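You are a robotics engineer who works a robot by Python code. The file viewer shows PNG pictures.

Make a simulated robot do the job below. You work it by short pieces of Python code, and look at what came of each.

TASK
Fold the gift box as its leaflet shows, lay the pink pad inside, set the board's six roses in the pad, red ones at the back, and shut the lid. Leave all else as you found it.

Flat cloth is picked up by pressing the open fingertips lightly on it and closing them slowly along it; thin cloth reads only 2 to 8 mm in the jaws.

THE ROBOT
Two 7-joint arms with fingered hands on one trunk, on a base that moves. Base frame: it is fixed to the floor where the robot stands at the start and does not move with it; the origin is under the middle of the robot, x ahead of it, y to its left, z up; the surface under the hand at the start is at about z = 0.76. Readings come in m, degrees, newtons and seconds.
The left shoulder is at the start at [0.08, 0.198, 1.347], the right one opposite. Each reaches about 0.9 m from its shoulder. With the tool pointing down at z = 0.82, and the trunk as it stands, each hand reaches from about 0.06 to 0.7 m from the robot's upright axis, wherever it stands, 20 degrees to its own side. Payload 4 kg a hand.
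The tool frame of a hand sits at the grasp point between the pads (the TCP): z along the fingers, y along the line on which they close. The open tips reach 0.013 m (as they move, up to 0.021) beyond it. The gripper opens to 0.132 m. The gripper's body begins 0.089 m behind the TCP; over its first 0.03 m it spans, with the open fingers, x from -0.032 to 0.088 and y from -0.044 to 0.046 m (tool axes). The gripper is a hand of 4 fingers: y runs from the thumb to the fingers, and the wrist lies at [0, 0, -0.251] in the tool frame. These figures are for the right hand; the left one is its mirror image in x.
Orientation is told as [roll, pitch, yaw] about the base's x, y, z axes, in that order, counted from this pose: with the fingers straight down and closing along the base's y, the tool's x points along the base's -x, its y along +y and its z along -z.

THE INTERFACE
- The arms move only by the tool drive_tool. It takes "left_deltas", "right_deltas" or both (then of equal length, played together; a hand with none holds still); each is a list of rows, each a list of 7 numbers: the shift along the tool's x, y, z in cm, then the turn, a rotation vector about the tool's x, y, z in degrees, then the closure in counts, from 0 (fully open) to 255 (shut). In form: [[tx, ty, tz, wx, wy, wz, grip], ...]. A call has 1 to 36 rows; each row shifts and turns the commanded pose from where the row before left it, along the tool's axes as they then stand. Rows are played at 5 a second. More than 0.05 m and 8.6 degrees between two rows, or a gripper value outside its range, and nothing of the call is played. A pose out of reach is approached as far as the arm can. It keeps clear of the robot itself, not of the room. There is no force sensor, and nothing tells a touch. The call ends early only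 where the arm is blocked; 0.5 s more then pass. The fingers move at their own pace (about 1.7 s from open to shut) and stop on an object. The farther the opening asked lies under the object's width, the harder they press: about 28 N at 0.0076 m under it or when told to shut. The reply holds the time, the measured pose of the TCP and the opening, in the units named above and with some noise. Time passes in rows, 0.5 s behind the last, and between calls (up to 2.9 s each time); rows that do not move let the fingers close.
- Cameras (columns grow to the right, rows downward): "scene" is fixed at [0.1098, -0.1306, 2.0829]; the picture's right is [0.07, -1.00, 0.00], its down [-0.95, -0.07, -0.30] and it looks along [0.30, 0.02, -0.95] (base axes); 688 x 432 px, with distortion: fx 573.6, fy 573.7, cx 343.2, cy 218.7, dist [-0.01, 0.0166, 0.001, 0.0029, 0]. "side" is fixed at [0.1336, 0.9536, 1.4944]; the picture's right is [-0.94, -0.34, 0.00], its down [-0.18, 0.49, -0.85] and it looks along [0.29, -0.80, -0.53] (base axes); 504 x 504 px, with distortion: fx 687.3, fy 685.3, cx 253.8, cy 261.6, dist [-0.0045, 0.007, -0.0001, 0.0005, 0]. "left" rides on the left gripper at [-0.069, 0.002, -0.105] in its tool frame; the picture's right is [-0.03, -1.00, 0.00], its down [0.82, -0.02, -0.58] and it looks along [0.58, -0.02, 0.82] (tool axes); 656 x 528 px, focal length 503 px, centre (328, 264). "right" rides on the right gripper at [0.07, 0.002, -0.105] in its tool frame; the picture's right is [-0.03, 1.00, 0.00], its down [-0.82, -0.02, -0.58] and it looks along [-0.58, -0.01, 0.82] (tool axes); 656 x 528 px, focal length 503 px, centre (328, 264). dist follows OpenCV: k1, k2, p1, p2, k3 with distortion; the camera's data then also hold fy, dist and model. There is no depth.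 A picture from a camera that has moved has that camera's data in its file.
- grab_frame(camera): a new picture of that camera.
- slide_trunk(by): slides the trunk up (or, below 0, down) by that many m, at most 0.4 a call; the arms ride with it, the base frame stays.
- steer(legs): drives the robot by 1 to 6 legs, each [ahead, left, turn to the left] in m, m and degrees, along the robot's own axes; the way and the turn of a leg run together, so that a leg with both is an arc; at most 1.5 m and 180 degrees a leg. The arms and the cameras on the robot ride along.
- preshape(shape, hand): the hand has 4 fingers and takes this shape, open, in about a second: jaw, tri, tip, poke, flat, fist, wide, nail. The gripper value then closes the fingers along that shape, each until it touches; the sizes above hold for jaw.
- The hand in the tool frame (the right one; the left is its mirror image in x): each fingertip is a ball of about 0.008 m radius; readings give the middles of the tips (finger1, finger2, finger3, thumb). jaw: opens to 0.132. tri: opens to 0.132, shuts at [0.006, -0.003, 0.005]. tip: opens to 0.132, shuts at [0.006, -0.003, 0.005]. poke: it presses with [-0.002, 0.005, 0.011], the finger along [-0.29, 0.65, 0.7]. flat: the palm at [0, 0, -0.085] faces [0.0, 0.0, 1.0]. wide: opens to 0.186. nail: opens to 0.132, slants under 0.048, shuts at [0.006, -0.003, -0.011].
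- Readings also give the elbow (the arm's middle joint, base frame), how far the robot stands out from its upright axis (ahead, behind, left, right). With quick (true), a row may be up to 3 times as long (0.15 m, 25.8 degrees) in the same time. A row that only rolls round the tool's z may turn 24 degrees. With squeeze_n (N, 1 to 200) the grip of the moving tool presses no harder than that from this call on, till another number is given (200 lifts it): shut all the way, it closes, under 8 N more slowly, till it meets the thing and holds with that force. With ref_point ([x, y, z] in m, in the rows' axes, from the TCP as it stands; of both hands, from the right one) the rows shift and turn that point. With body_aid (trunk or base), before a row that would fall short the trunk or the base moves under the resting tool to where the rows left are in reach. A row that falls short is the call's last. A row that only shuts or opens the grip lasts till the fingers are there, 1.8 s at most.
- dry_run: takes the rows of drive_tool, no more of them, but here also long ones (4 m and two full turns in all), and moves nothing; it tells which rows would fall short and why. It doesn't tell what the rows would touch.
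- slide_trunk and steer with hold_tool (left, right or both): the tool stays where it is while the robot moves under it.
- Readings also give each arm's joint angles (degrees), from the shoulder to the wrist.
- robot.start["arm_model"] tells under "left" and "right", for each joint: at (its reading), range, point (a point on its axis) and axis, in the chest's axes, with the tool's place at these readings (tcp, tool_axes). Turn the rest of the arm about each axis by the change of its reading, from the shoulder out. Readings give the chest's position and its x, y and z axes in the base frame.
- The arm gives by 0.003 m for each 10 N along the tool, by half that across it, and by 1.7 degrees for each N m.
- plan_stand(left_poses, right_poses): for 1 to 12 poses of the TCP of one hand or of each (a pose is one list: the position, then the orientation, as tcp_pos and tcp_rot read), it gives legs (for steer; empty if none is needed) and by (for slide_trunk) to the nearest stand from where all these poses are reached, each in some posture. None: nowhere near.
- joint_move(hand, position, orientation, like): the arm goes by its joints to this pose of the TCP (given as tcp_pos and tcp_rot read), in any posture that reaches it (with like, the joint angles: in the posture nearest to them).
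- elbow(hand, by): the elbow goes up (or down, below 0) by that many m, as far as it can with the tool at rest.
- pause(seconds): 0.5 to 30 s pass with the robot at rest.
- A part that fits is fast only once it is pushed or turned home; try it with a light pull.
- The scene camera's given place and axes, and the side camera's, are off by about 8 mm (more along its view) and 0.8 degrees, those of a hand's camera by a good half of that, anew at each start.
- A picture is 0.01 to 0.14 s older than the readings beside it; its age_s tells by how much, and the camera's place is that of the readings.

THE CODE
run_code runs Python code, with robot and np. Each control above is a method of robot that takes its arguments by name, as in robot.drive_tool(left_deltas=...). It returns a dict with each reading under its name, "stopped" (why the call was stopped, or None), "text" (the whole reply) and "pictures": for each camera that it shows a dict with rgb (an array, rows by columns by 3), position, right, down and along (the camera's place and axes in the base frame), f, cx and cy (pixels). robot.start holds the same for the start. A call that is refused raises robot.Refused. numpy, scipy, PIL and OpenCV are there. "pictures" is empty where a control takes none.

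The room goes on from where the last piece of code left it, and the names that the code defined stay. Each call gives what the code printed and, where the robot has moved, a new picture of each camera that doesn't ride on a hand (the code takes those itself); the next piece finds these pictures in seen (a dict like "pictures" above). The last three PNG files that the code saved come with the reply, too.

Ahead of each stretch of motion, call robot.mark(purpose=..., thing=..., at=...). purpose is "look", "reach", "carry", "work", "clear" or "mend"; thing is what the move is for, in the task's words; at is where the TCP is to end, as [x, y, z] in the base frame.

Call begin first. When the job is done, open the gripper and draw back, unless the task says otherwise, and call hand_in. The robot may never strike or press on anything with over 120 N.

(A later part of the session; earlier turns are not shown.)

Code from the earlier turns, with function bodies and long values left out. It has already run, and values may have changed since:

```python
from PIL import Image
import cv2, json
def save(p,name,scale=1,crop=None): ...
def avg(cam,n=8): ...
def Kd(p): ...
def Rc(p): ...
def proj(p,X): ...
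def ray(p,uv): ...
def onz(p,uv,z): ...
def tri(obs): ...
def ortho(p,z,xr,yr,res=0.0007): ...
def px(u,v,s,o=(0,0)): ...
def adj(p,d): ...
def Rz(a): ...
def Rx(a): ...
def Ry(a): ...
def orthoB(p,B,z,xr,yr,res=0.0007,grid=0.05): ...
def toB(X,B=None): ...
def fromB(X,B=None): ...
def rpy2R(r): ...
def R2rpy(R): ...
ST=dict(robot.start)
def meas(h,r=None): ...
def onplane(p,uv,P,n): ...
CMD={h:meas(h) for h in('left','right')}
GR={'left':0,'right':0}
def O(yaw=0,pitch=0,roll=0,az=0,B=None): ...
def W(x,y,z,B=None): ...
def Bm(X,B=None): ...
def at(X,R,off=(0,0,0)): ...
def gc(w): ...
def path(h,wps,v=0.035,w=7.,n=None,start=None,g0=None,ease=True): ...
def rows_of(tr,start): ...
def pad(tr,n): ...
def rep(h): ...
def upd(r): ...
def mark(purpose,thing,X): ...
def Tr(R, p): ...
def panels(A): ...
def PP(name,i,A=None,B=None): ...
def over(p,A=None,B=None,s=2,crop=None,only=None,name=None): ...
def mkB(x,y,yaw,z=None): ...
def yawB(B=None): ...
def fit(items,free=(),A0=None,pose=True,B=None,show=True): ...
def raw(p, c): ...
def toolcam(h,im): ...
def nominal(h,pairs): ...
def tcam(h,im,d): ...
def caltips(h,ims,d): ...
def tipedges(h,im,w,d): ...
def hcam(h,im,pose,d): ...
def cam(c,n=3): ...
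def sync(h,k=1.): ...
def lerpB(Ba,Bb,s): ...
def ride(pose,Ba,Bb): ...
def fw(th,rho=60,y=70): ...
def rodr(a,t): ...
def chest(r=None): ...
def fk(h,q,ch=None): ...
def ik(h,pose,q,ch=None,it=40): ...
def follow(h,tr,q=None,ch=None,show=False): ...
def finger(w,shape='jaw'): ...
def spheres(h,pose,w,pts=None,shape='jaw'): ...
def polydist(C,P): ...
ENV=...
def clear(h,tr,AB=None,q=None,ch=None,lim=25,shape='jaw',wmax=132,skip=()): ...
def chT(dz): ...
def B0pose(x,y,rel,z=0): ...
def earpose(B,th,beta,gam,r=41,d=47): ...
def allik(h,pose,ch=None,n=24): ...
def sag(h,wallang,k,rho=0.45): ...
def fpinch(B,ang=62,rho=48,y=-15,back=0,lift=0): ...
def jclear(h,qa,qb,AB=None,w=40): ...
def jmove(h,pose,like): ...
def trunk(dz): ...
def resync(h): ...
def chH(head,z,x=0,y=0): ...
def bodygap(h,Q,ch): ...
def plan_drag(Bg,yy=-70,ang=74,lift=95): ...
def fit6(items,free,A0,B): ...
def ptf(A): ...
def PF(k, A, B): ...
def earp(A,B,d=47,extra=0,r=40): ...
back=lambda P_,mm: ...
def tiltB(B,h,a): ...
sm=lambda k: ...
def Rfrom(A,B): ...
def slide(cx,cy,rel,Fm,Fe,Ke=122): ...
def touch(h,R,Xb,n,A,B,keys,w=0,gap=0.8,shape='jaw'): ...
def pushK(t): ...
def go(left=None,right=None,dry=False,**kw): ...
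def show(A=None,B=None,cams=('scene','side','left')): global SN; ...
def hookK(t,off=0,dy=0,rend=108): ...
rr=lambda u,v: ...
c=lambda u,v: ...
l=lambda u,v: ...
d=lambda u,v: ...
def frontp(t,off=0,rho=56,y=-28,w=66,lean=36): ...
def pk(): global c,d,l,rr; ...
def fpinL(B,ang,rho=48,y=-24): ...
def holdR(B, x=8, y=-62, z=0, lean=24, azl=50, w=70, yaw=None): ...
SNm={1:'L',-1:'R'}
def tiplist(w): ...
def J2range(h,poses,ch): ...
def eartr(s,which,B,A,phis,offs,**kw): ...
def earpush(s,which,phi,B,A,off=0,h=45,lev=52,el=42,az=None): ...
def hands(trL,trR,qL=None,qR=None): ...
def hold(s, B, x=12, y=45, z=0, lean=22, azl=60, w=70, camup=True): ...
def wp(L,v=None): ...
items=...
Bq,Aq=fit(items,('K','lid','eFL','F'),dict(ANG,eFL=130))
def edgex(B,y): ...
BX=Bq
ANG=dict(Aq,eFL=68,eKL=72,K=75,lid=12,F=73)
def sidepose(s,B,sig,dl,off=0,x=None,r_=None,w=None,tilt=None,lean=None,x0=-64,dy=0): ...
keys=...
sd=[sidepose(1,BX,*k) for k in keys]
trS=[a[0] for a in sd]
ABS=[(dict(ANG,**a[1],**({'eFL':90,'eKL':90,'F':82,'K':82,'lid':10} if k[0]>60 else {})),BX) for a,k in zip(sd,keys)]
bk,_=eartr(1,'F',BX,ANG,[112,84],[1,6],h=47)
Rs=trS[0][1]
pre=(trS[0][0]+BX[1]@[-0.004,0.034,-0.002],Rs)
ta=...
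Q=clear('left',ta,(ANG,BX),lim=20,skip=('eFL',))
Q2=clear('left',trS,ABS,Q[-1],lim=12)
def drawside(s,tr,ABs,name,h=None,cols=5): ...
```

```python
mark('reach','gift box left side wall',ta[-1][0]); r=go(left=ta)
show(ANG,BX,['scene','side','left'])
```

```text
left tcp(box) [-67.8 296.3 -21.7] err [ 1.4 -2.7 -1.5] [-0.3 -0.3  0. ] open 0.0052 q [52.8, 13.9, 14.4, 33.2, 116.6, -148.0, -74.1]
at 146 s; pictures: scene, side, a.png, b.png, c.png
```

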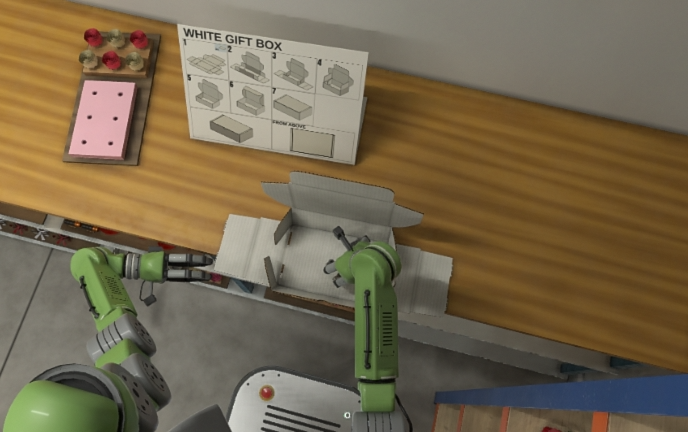

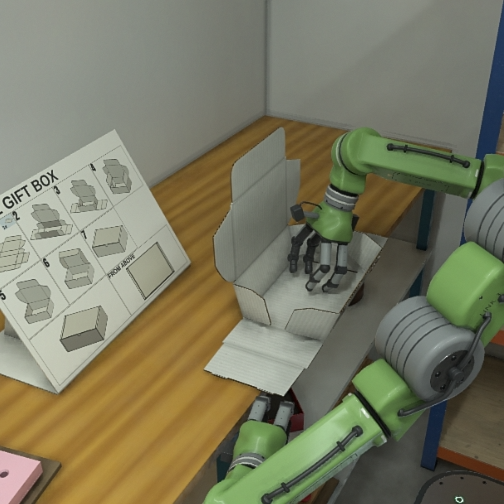

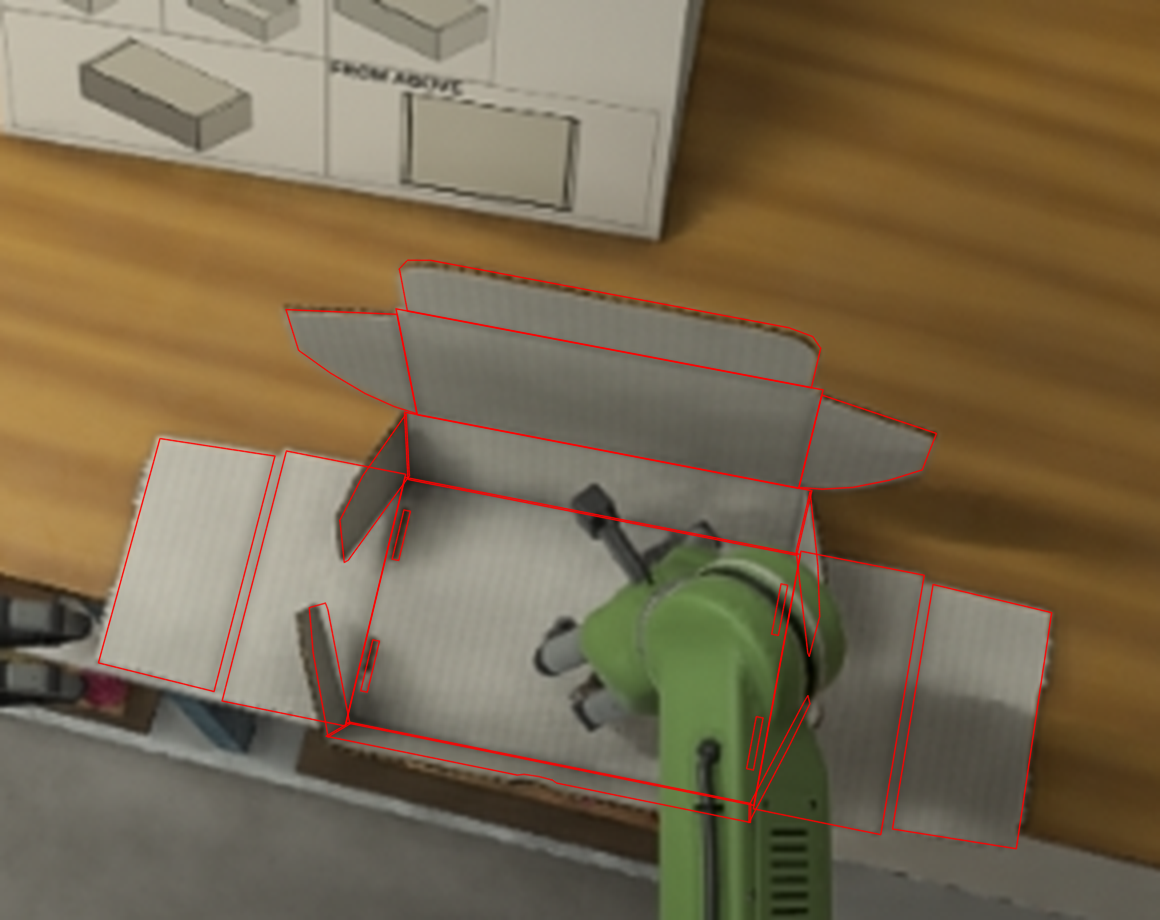

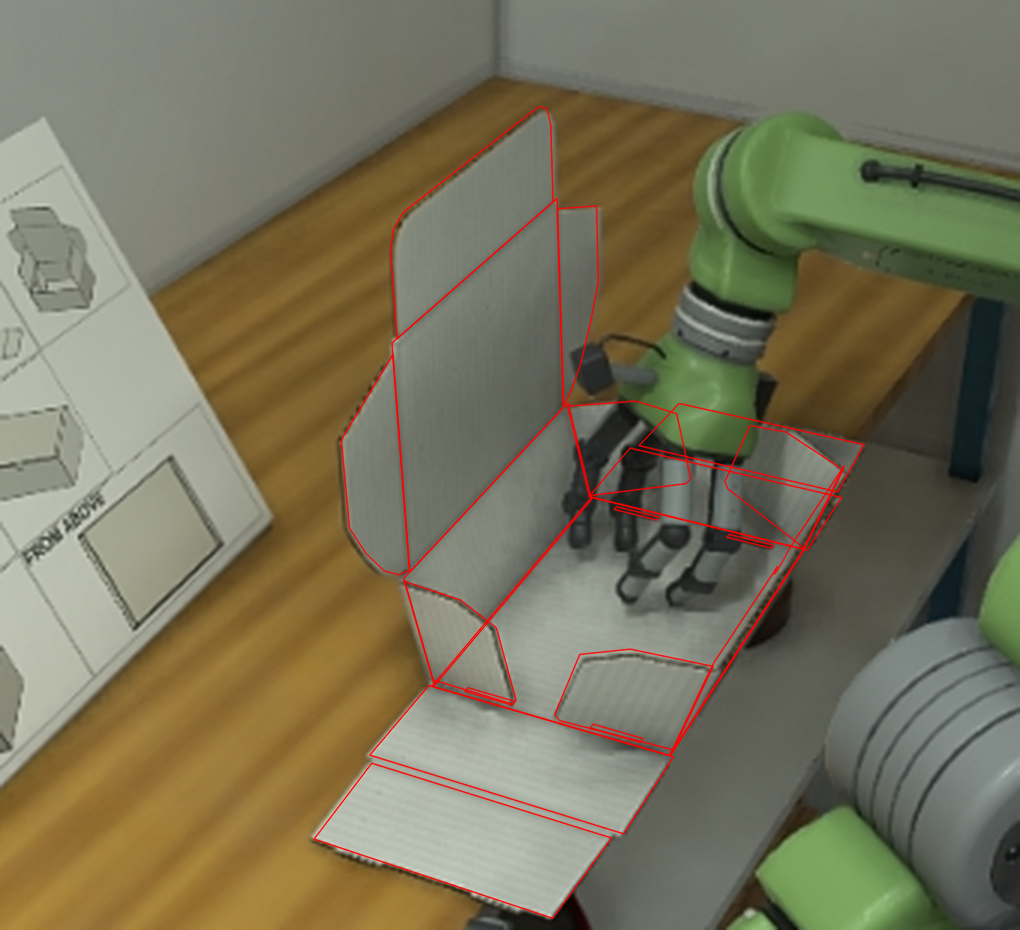

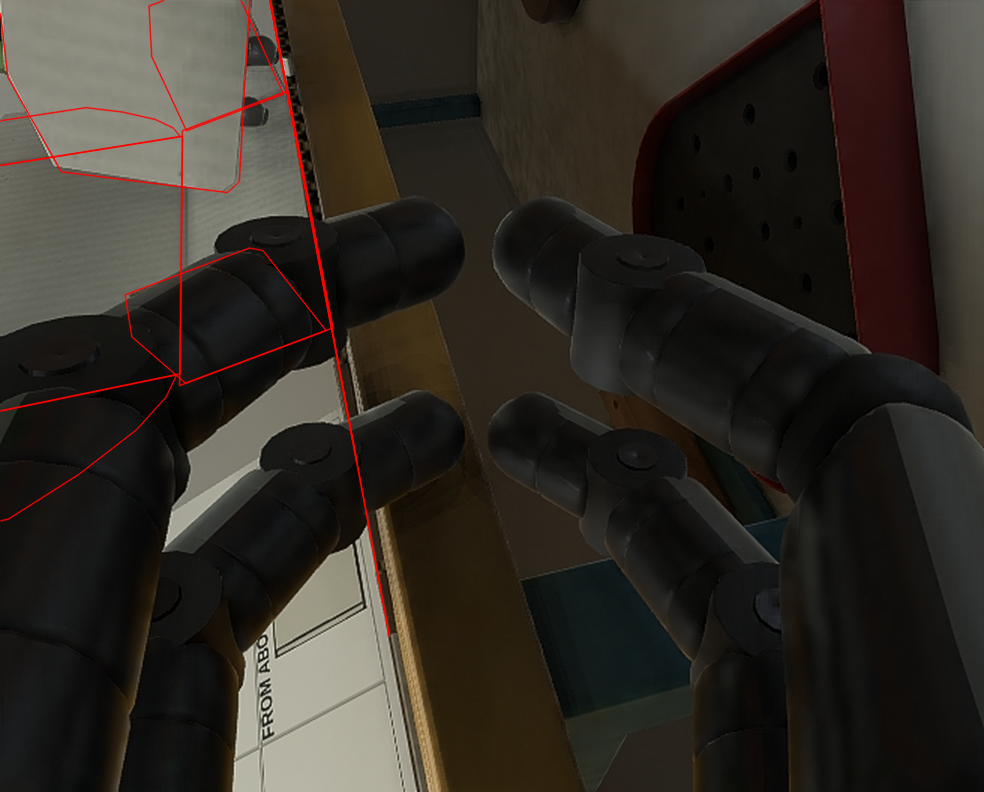

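```python
sync('left')
keys=[(0,0),(10,0),(20,0),(32,0),(45,0),(58,0),(70,0),(82,0),(91,4),(92,25),(92,50),(92,75),(90,90)]
sd=[sidepose(1,BX,*k,r_=54,dy=np.interp(sum(k),[0,30,90,140],[0,0,-3,-5]),off=(2 if k[0]==0 else 0)) for k in keys]; trS=[a[0] for a in sd]
tr=path('left',[(trS[0][:2],trS[0][2],0.014)]+wp(trS[1:],0.018),w=6); print(len(tr))
Q=clear('left',tr,(ANG,BX),lim=12,skip=('sL','bL','eFL','eKL')); print(hands(tr,[meas('right')+(GR['right'],)]))
r=go(left=tr,dry=True)
if 'every row' in r['text']:
    mark('work','gift box left side wall',tr[-1][0]); r=go(left=tr)
A3=dict(ANG,**sd[-1][1],eFL=90,eKL=90,F=83,K=83); print(ST['left_fingertips'])
show(A3,BX,['scene','side','left'])
```

```text
23
left maxerr 0.0 at 16 margins [56. 41. 37. 33. 40. 13. 98.] end [  -6.  -23.   58.   75.   63. -127.  -30.] maxstep 8.0
   {'table/tip': (6, 3), 'table/fing': (10, 2)}
(35, 22, 'tip', 'fing')
dry 23 every row is in reach
left fingertips at the last pose, as now bent (base frame): [[0.391, 0.011, 0.842], [0.427, 0.008, 0.845], [0.429, 0.027, 0.839], [0.392, 0.03, 0.835]]
left tcp(box) [-7.4 94.9 89.1] err [-0.9  1.9  8.4] [-1.4 -0.6  0.1] open 0.0565 q [-4.5, -21.7, 54.6, 80.0, 66.8, -130.5, -28.1]
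[[-0.0177, 0.0404, 0.0029], [0.019, 0.0346, 0.0047], [0.019, -0.0345, 0.0052], [-0.0176, -0.0365, 0.0051]]
at 151 s; pictures: scene, side, a.png, b.png, c.png
```

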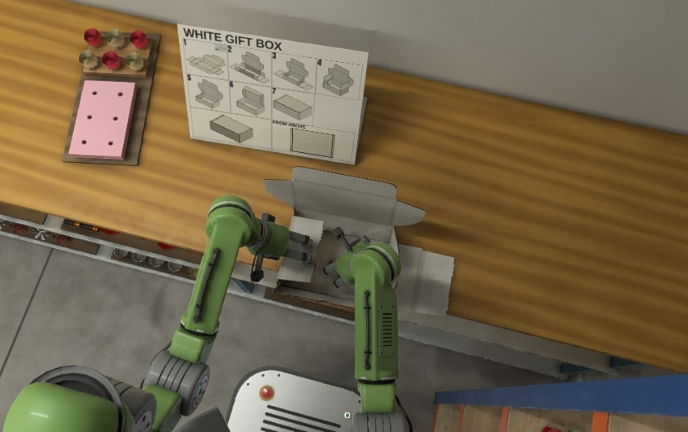

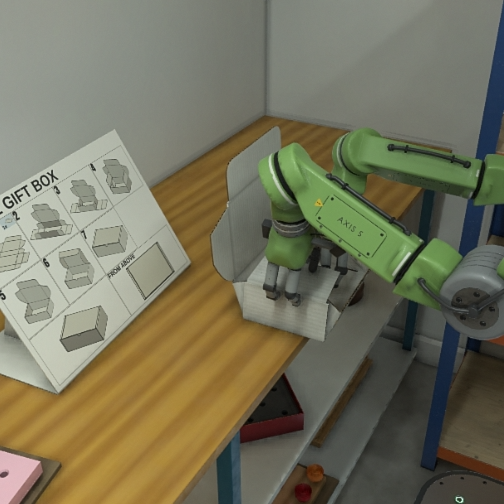

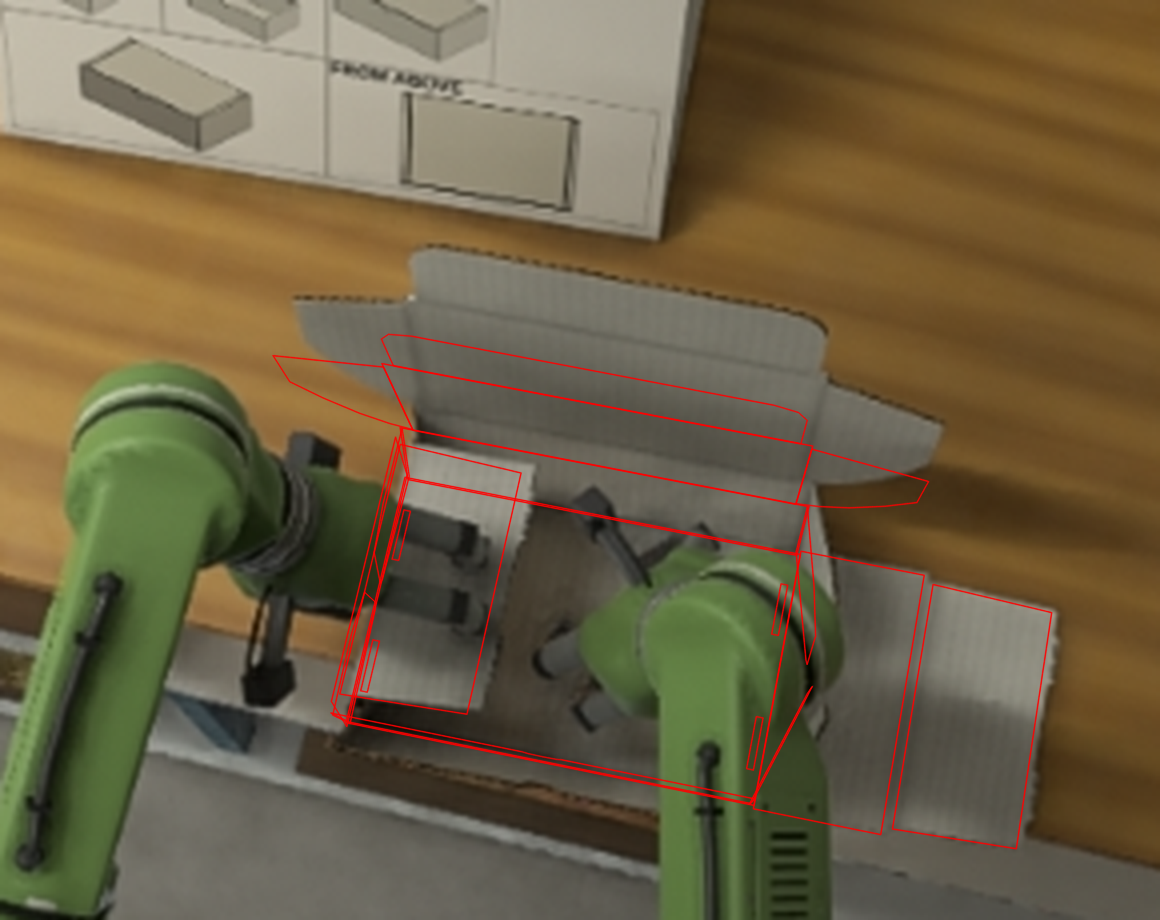

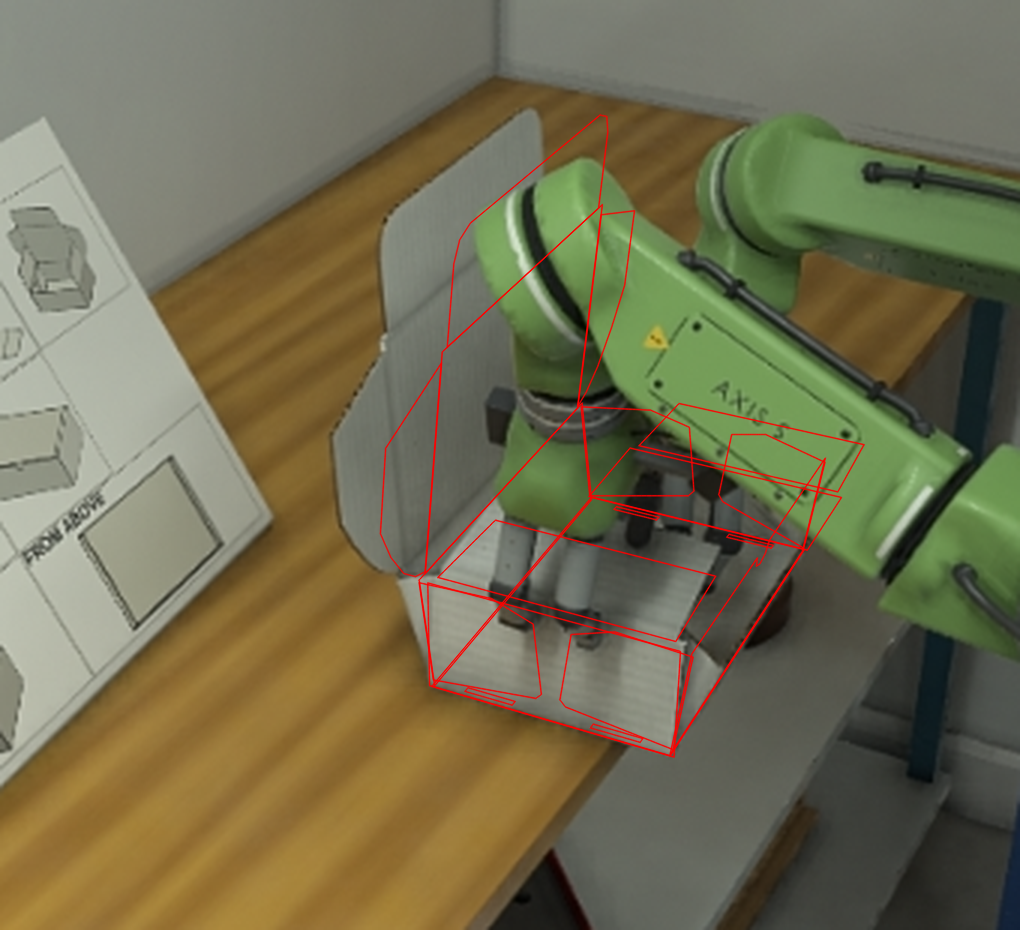

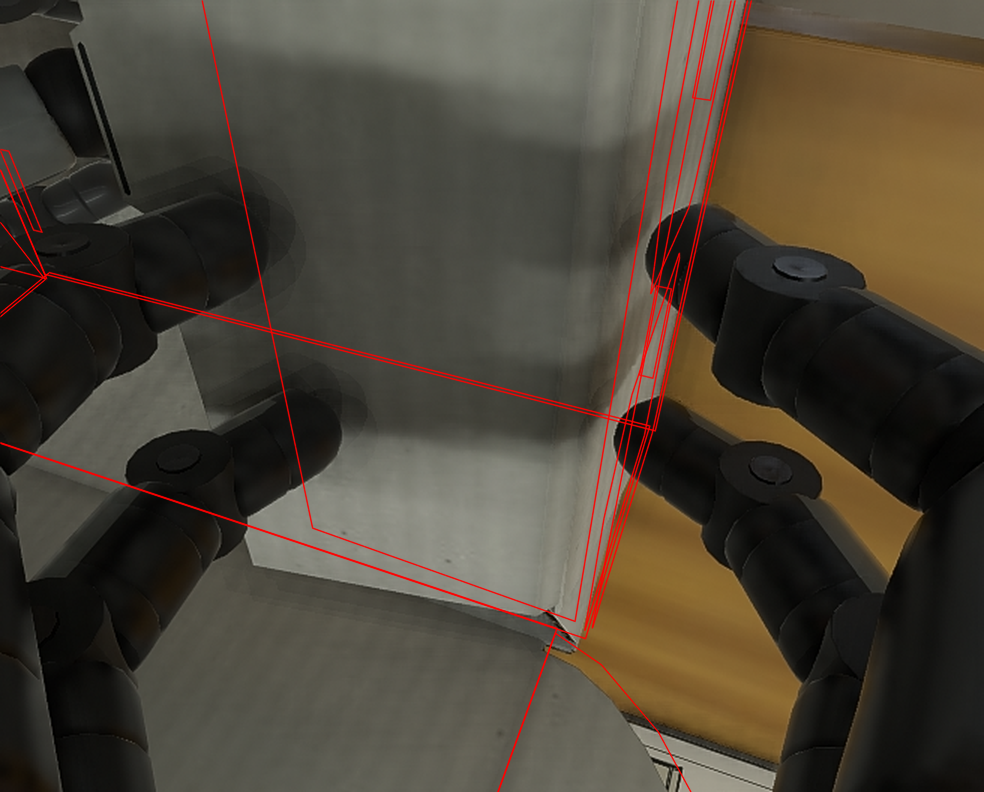

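```python
def crop(p,box,s,name): 
    im=Image.fromarray(p['rgb']).crop(box); im.resize((int(im.size[0]*s),int(im.size[1]*s)),Image.LANCZOS).save(name)
SN['side']=cam('side',8); SN['scene']=cam('scene',8); SN['right']=cam('right',3)
crop(SN['side'],(220,240,380,360),7,'a.png'); crop(SN['scene'],(250,190,420,320),6,'b.png'); crop(SN['right'],(0,0,656,528),1.5,'c.png')
print(ST['left_tcp_pos'],ST['left_opening'])
```

```text
[0.4099, 0.0205, 0.8515] 0.0565
at 151 s; pictures: a.png, b.png, c.png
```

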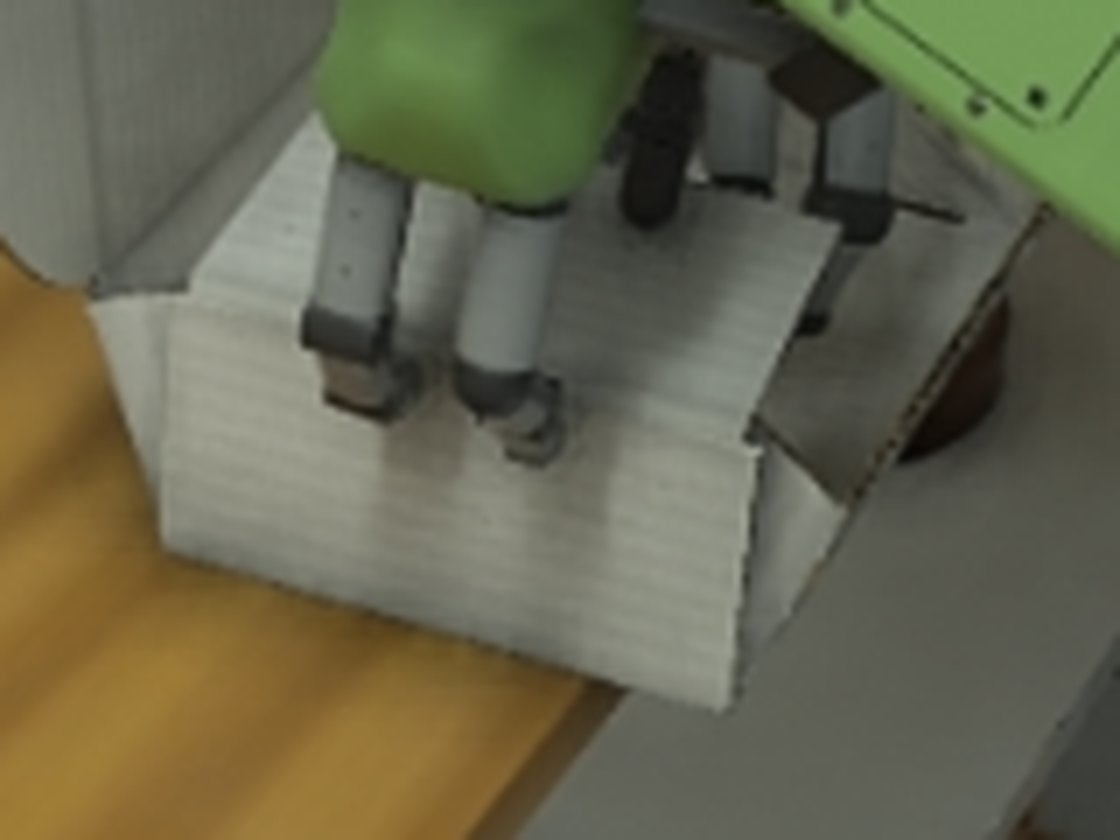

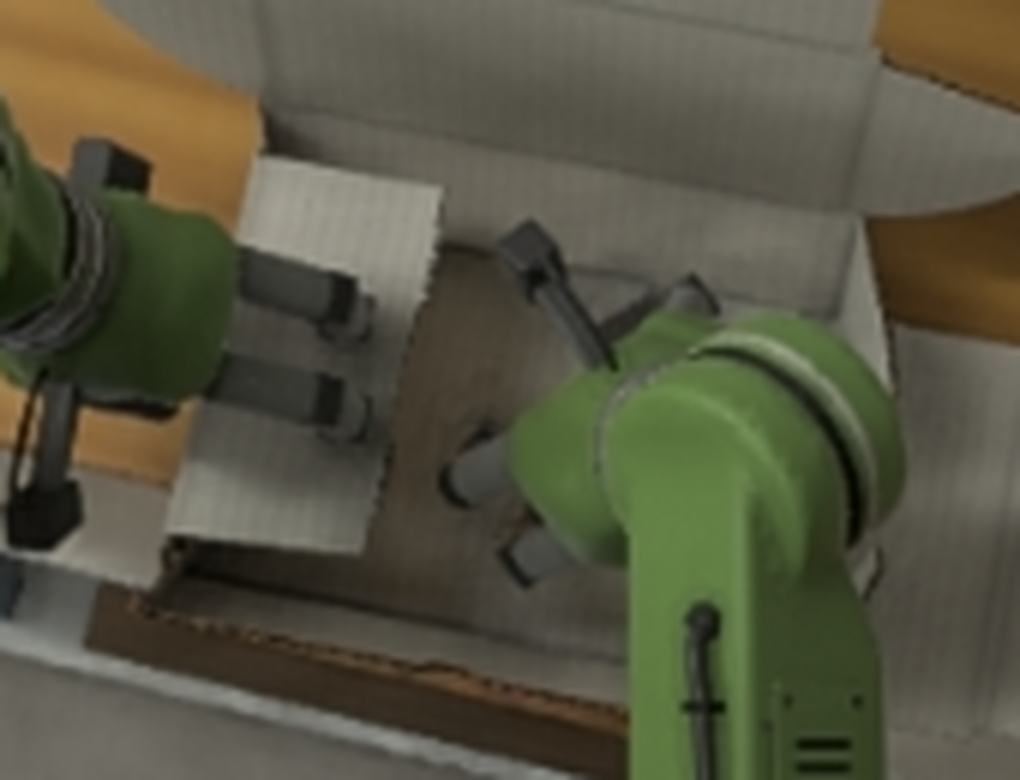

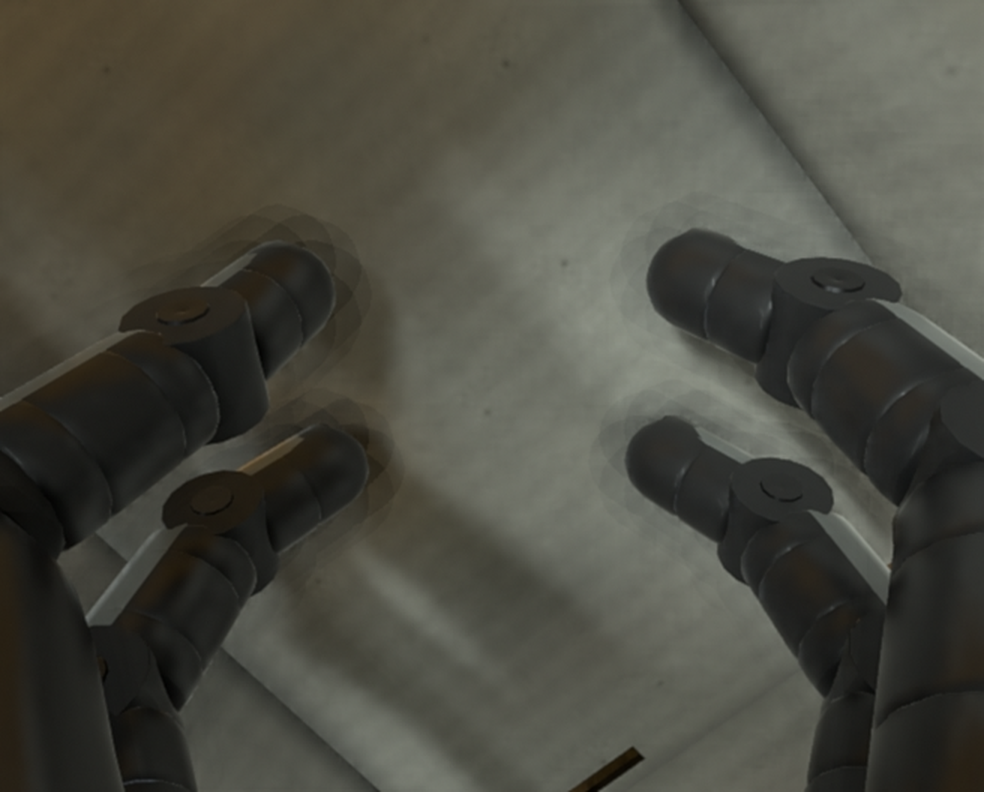

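```python
S=dict(SN); dz=lambda u,v:(S['side'],px(u,v,7,(220,240))); cz=lambda u,v:(S['scene'],px(u,v,6,(250,190))); pk()
items=[c(1057,611)+('bR',2),c(1023,848)+('bR',3),dz(163,547)+('sL',1),dz(727,710)+('sL',0),dz(755,452)+('sL',3),dz(168,305)+('sL',2),dz(838,226)+('bL',3),dz(317,115)+('bL',2),cz(444,187)+('bL',2),cz(362,553)+('bL',3),l(252,565)+('bL',2),l(548,612)+('bL',1),dz(845,505)+('F',2),cz(135,600)+('F',2),cz(625,710)+('F',(7,8)),dz(92,303)+('K',2),cz(862,214)+('K',3),c(943,423)+('dR',5),c(294,297)+('dL',5)]
Bq,Aq=fit(items,('sL','aL','bL','F','K','lid'),dict(A3,F=65,K=72,aL=20,bL=60)); print(Bm(Bq[0]),yawB(Bq)-yawB(BX))
over(SN['scene'],Aq,Bq,6,crop=(250,190,420,320),name='a.png'); over(SN['side'],Aq,Bq,7,crop=(220,240,380,360),name='b.png'); over(SN['left'],Aq,Bq,1.5,name='c.png')
p,R=meas('left'); print([Bm(p+R@np.array(t),Bq).tolist() for t in ST['left_fingertips']])
```

```text
pose [ 0.4075 -0.077   0.7624] -6.2 in B0 [-66.3 230.7   0. ] {'sL': np.float64(94.3), 'aL': np.float64(48.8), 'bL': np.float64(24.7), 'F': np.float64(69.1), 'K': np.float64(72.0), 'lid': np.float64(13.7)} res [0.5 0.7 0.4 0.9 0.3 1.5 0.7 2.  1.3 1.2 5.  3.2 0.4 1.2 0.5 1.3 0.6 0.5
 0.4]
[ 0.7 -2.2  0. ] 0.04509791605419178
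[[-25.5, 57.7, 98.6], [11.2, 63.7, 98.3], [11.4, 128.4, 74.2], [-25.0, 129.2, 70.2]]
at 151 s; pictures: a.png, b.png, c.png
```

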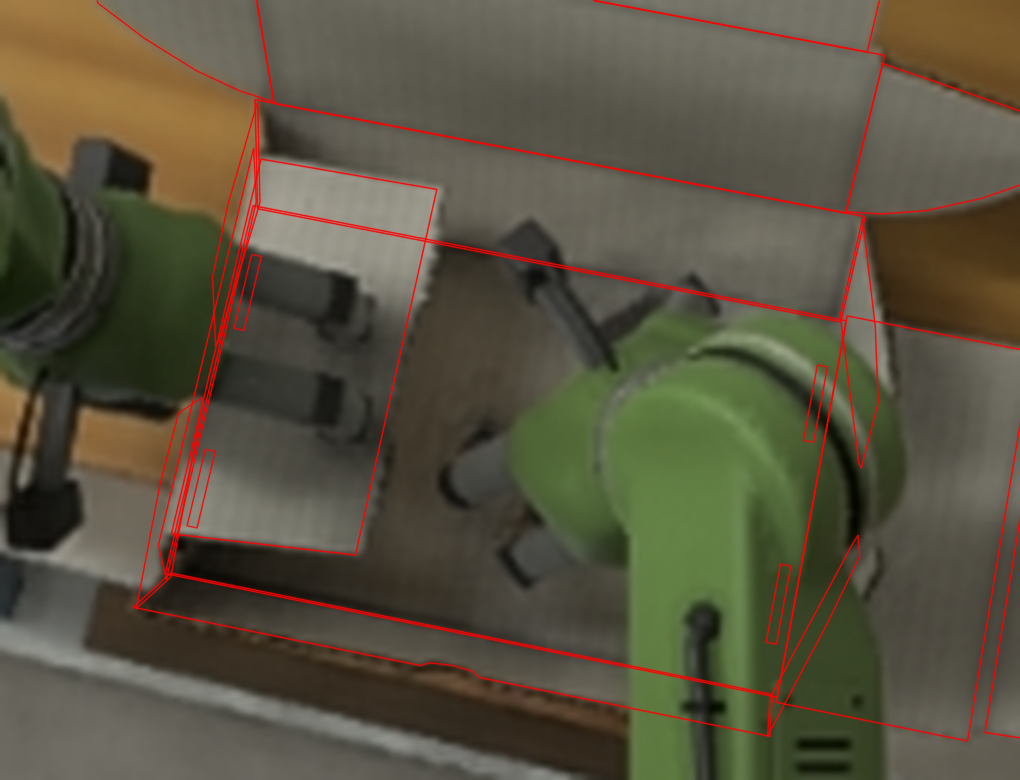

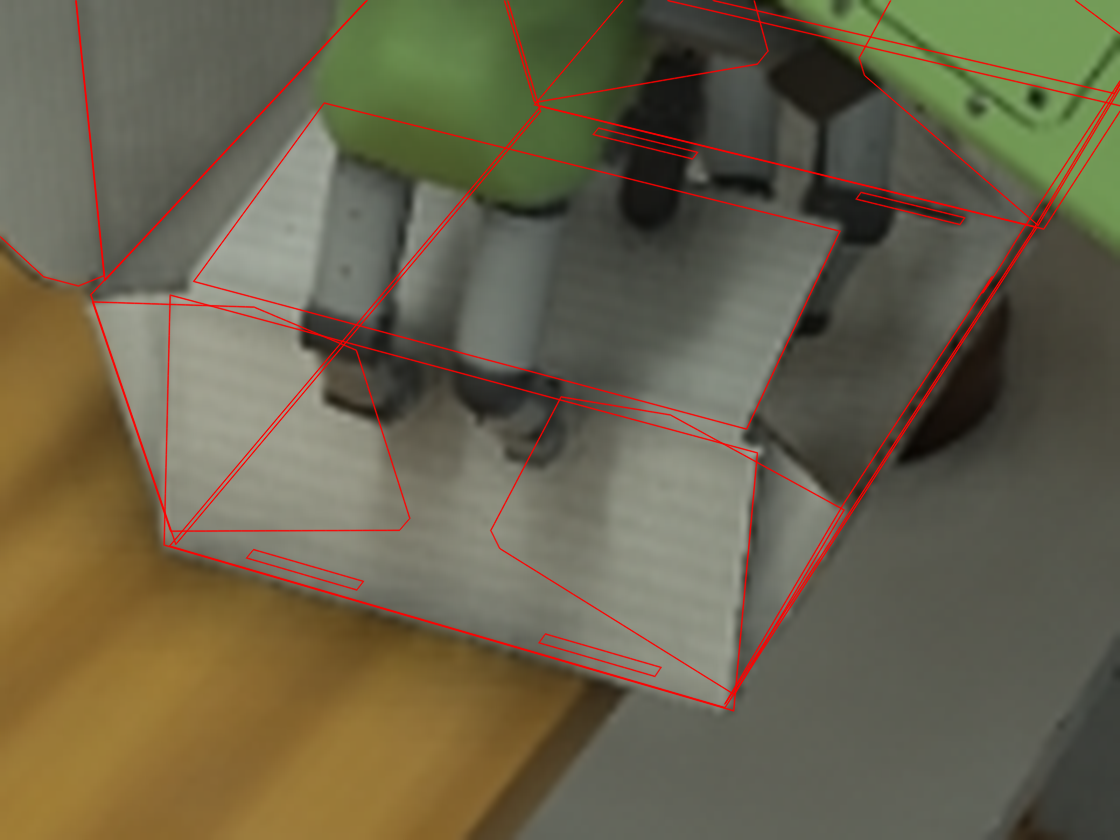

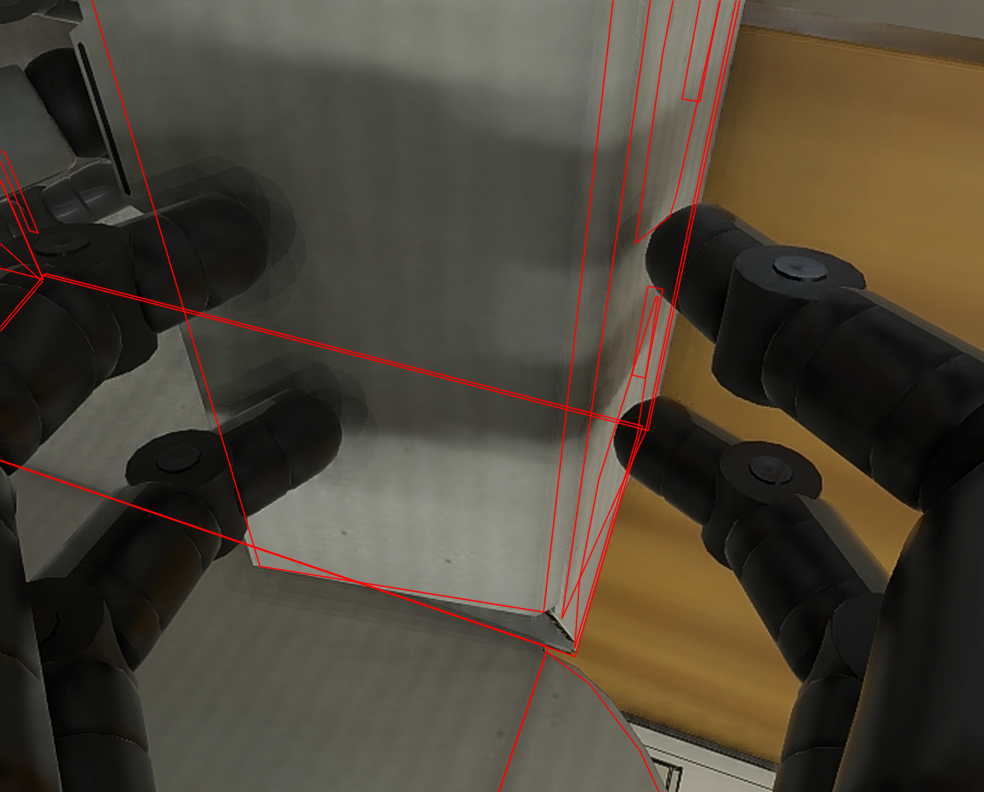

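```python
BX=Bq; ANG=dict(Aq,eFR=70,eKR=70,eFL=100,eKL=100)
def earpress(B,w,z,el=15,y=-131,x=0):
    R=O(yaw=-90,roll=90-el,B=B); lo=18 if R[2,0]<0 else -18
    return at(W(x,y,z,B),R,(lo,0,-6))+(gc(w),)
hv=earpress(BX,124,93); pr,Rr=CMD['right']; pm=meas('right')[0]
trR=path('right',[((pm+[0,0,.012],Rr),gc(50),0.012),((pm-Rr[:,2]*0.07,Rr),gc(50)),((W(-5,-88,128),O(yaw=-108,roll=42)),gc(85)),((hv[0]+BX[1]@[0,0.002,0.016],O(yaw=-92,roll=70)),gc(120)),(hv[:2],hv[2],0.012)],v=0.03)
pL=(CMD['left'][0]+BX[1]@[0,0.008,0.0125],CMD['left'][1]); trL=path('left',[(pL,GR['left'])],n=3)
trR=[(pr,Rr,GR['right'])]*2+trR; print(len(trR))
Q=clear('right',trR,(ANG,BX),lim=22,skip=('floor','table')); print(hands(trL,trR),J2range('right',trR[::3],chest()))
A4=dict(ANG,F=88,K=88,lid=15); en=earpress(BX,58,77); clear('right',[en],(A4,BX),Q[-1],lim=22)
sd=[sidepose(1,BX,90,dl,x=-16,lean=6) for dl in(90,120,150,180)]; clear('left',[a[0] for a in sd],[(dict(A4,**a[1]),BX) for a in sd],lim=22,skip=('sL','bL','eFL','eKL'))
r=go(left=trL,right=trR,dry=True)
```

```text
20
right maxerr 0.1 at 3 margins [84. 34. 19. 21. 39. 20. 85.] end [  23.    3.   51.   23.  125. -144.   36.] maxstep 10.0
   {'eFR/tip': (8, 19), 'eKR/tip': (9, 19), 'eFR/fing': (13, 19), 'eKR/fing': (15, 19), 'dR/fing': (20, 19), 'dR/tip': (21, 19)}
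(38, 0, 'fing', 'cam') [(-15, -5, -27), (-14, -4, -27), (-12, -4, -30), (1, 1, -25), (11, 6, -15), (19, 8, -8), (22, 11, 8)]
right maxerr 0.0 at 0 margins [ 84.  71.  49.  21.  41.  22. 139.] end [  23.    5.   46.   23.  123. -142.   33.] maxstep 0
   {'dR/fing': (-1, 0), 'eFR/tip': (0, 0), 'eKR/tip': (0, 0), 'eFR/fing': (5, 0), 'eKR/fing': (5, 0)}
left maxerr 0.0 at 2 margins [ 90.  43.  42.  65.  99.  34. 143.] end [ -15.  -18.   46.   79.   42. -126.  -28.] maxstep 13.0
   {'floor/tip': (12, 3), 'table/tip': (13, 3), 'tuck/wrist': (18, 2)}
dry 20 every row is in reach
left fingertips at the last pose, as now bent (base frame): [[0.389, -0.009, 0.865], [0.425, -0.007, 0.866], [0.433, 0.058, 0.843], [0.397, 0.062, 0.839]]
right fingertips at the last pose, as now bent (base frame): [[0.428, -0.192, 0.886], [0.426, -0.201, 0.851], [0.362, -0.194, 0.851], [0.362, -0.185, 0.886]]
at 151 s; pictures: scene, side
```

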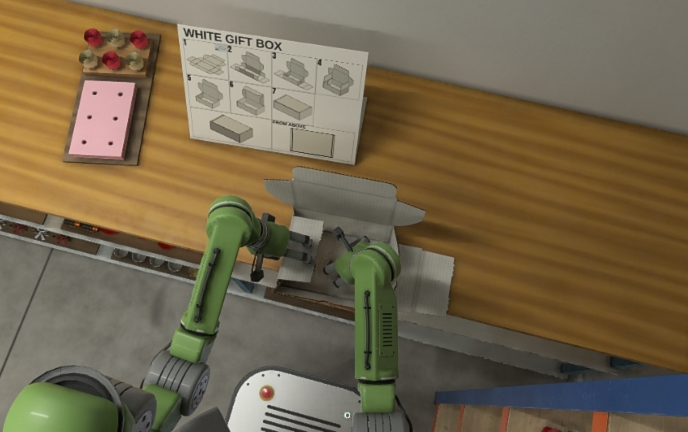

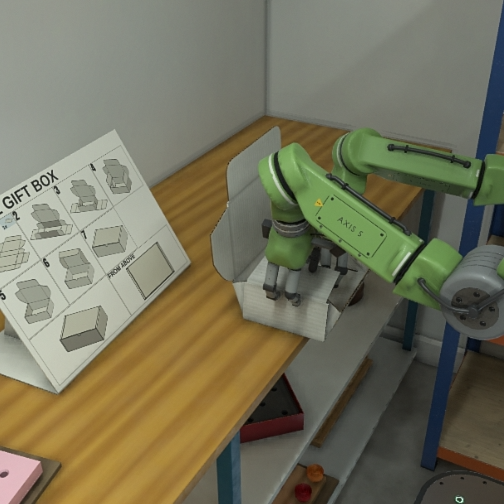

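```python
mark('mend','gift box front and back walls',trR[-1][0]); r=go(left=trL,right=trR)
print(ST['left_fingertips'])
show(dict(ANG,sL=90,aL=45,bL=25),BX,['scene','side','right'])
```

```text
left tcp(box) [ -8.2 104.8  95.4] err [-1.   1.6  2.2] [-0.7 -0.4  0.2] open 0.0571 q [-3.7, -22.8, 56.7, 80.0, 68.1, -133.1, -26.8]
right tcp(box) [  -1.4 -122.4  106.7] err [-1.4 -1.8 -2.1] [-0.1  0.  -0.1] open 0.1229 q [23.2, 0.7, 53.6, 22.2, 124.7, -143.9, 35.6]
[[-0.0176, 0.0365, 0.0059], [0.0175, 0.0361, 0.0053], [0.0176, -0.036, 0.005], [-0.0193, -0.0358, 0.0045]]
at 157 s; pictures: scene, side, a.png, b.png, c.png
```

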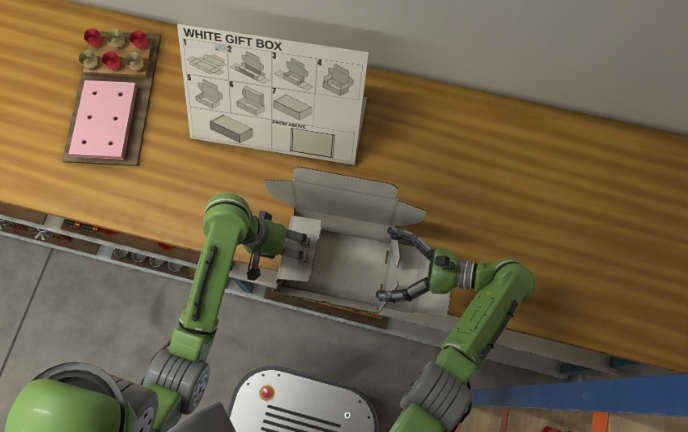

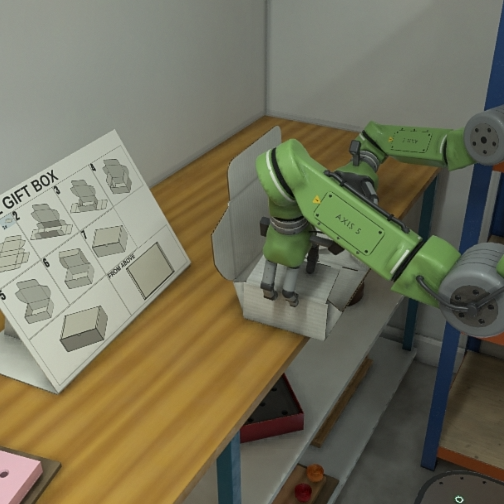

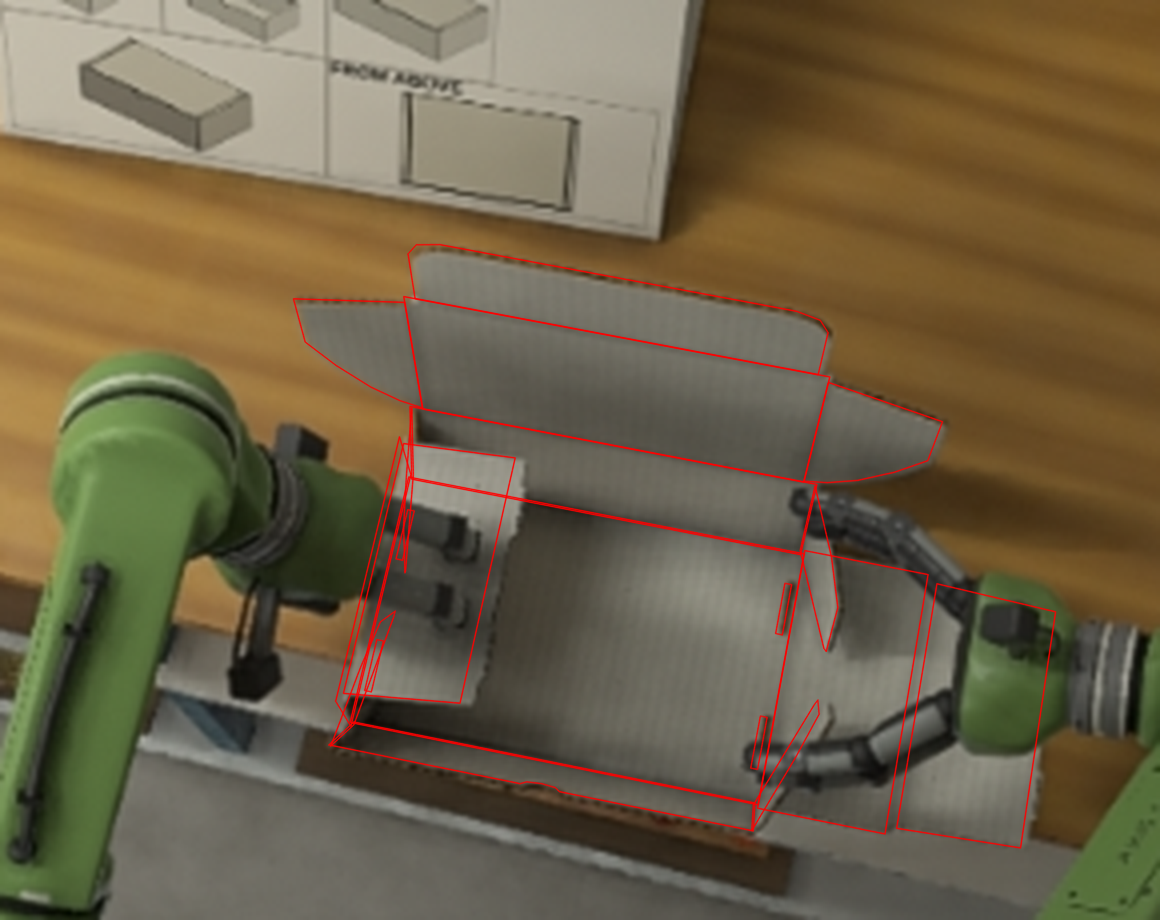

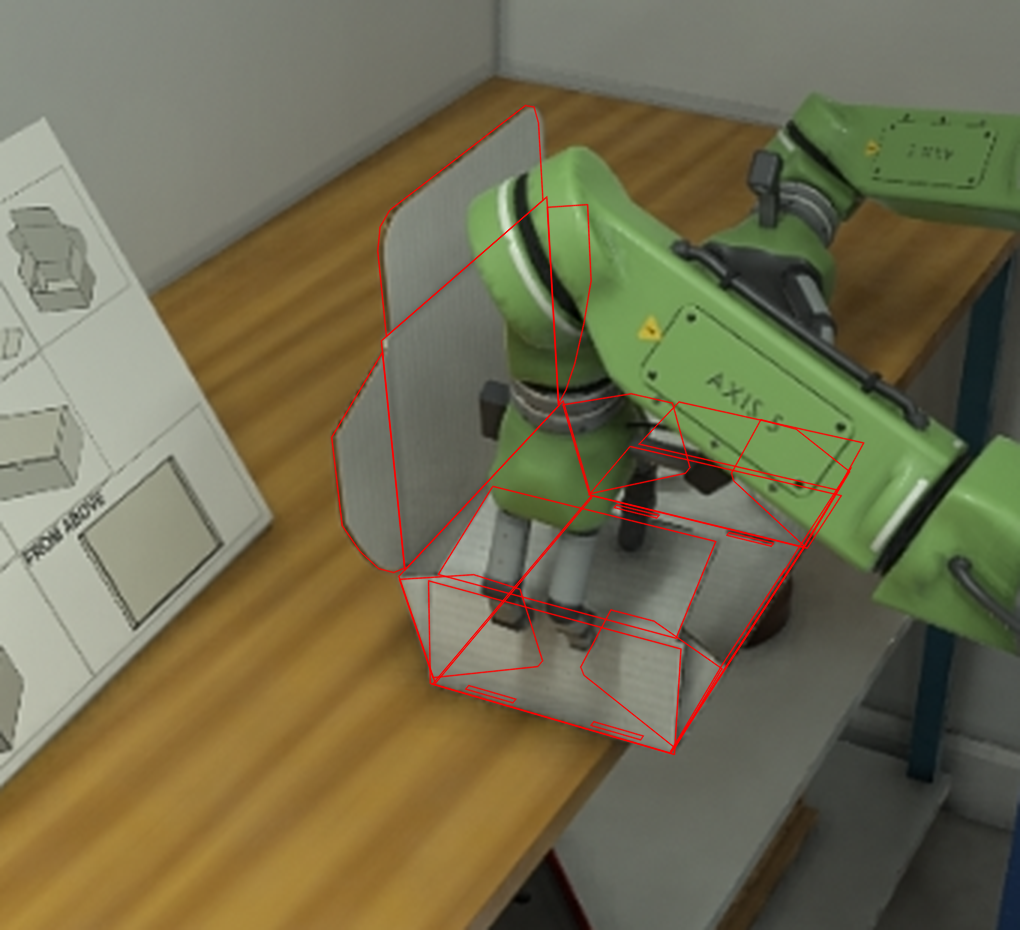

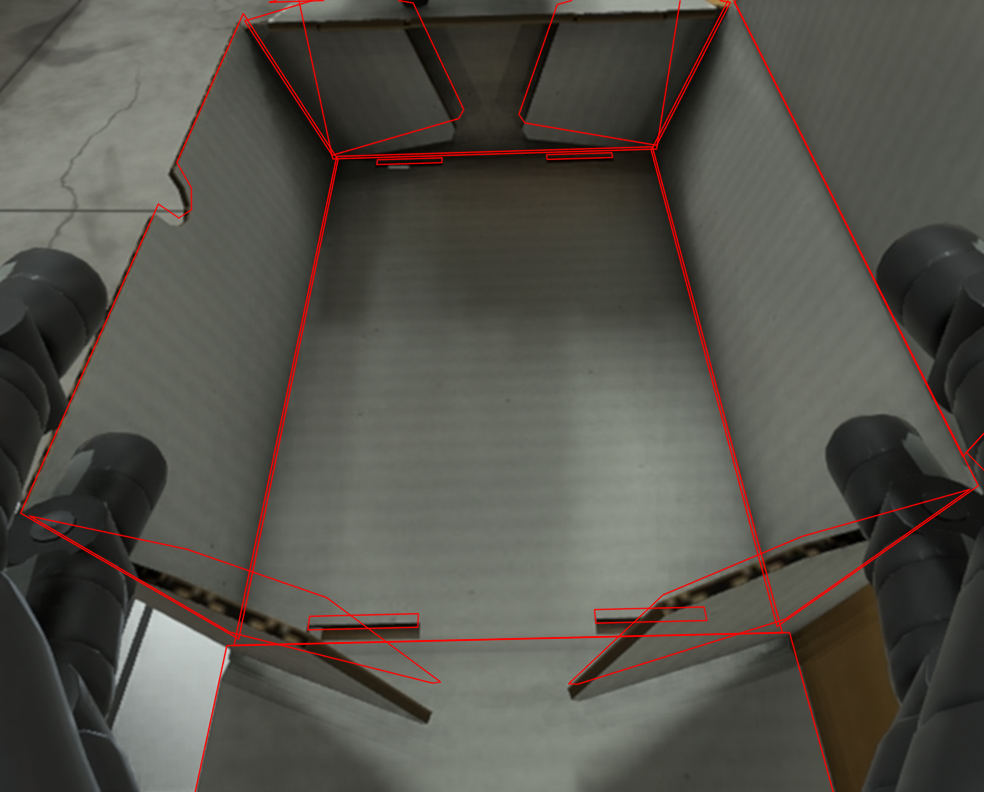

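```python
pk()
items=[rr(364,631)+('slotR-1',None),rr(22,512)+('F',8),rr(430,715)+('eFR',3) ,rr(570,690)+('eKR',3),rr(300,635)+('eFR',4),rr(668,602)+('eKR',4),c(1057,613)+('bR',2),c(1023,848)+('bR',3),c(785,609)+('slotR1',None),d(433,685)+('sL',1),d(674,755)+('sL',0),rr(243,17)+('F',2),rr(978,488)+('K',3)]
items[2]=rr(430,720)+('eFR',2); items[3]=rr(574,699)+('eKR',2)
Bq,Aq=fit(items,('eFR','eKR','F','K'),dict(ANG,sL=92,aL=45,bL=22)); print(Bm(Bq[0]),yawB(Bq)-yawB(BX))
over(SN['right'],Aq,Bq,1.5,name='a.png'); Pn=panels(Aq); print(np.round(Pn['eFR'][3:]),np.round(Pn['eKR'][3:]))
```

```text
pose [ 0.4071 -0.0796  0.7624] -5.9 in B0 [-66.2 228.    0. ] {'eFR': np.float64(65.4), 'eKR': np.float64(74.0), 'F': np.float64(70.9), 'K': np.float64(88.8)} res [ 0.2  8.1  5.5 23.2 81.6 28.5  1.   0.8  0.6  1.2  1.6  2.  60.9]
[-0.1 -2.7  0. ] 0.2991567521447802
[[ -32. -148.   73.]
 [ -58. -137.   78.]
 [ -99. -118.   67.]] [[   8. -137.   56.]
 [  33. -131.   69.]
 [  77. -118.   71.]]
at 157 s; pictures: a.png
```

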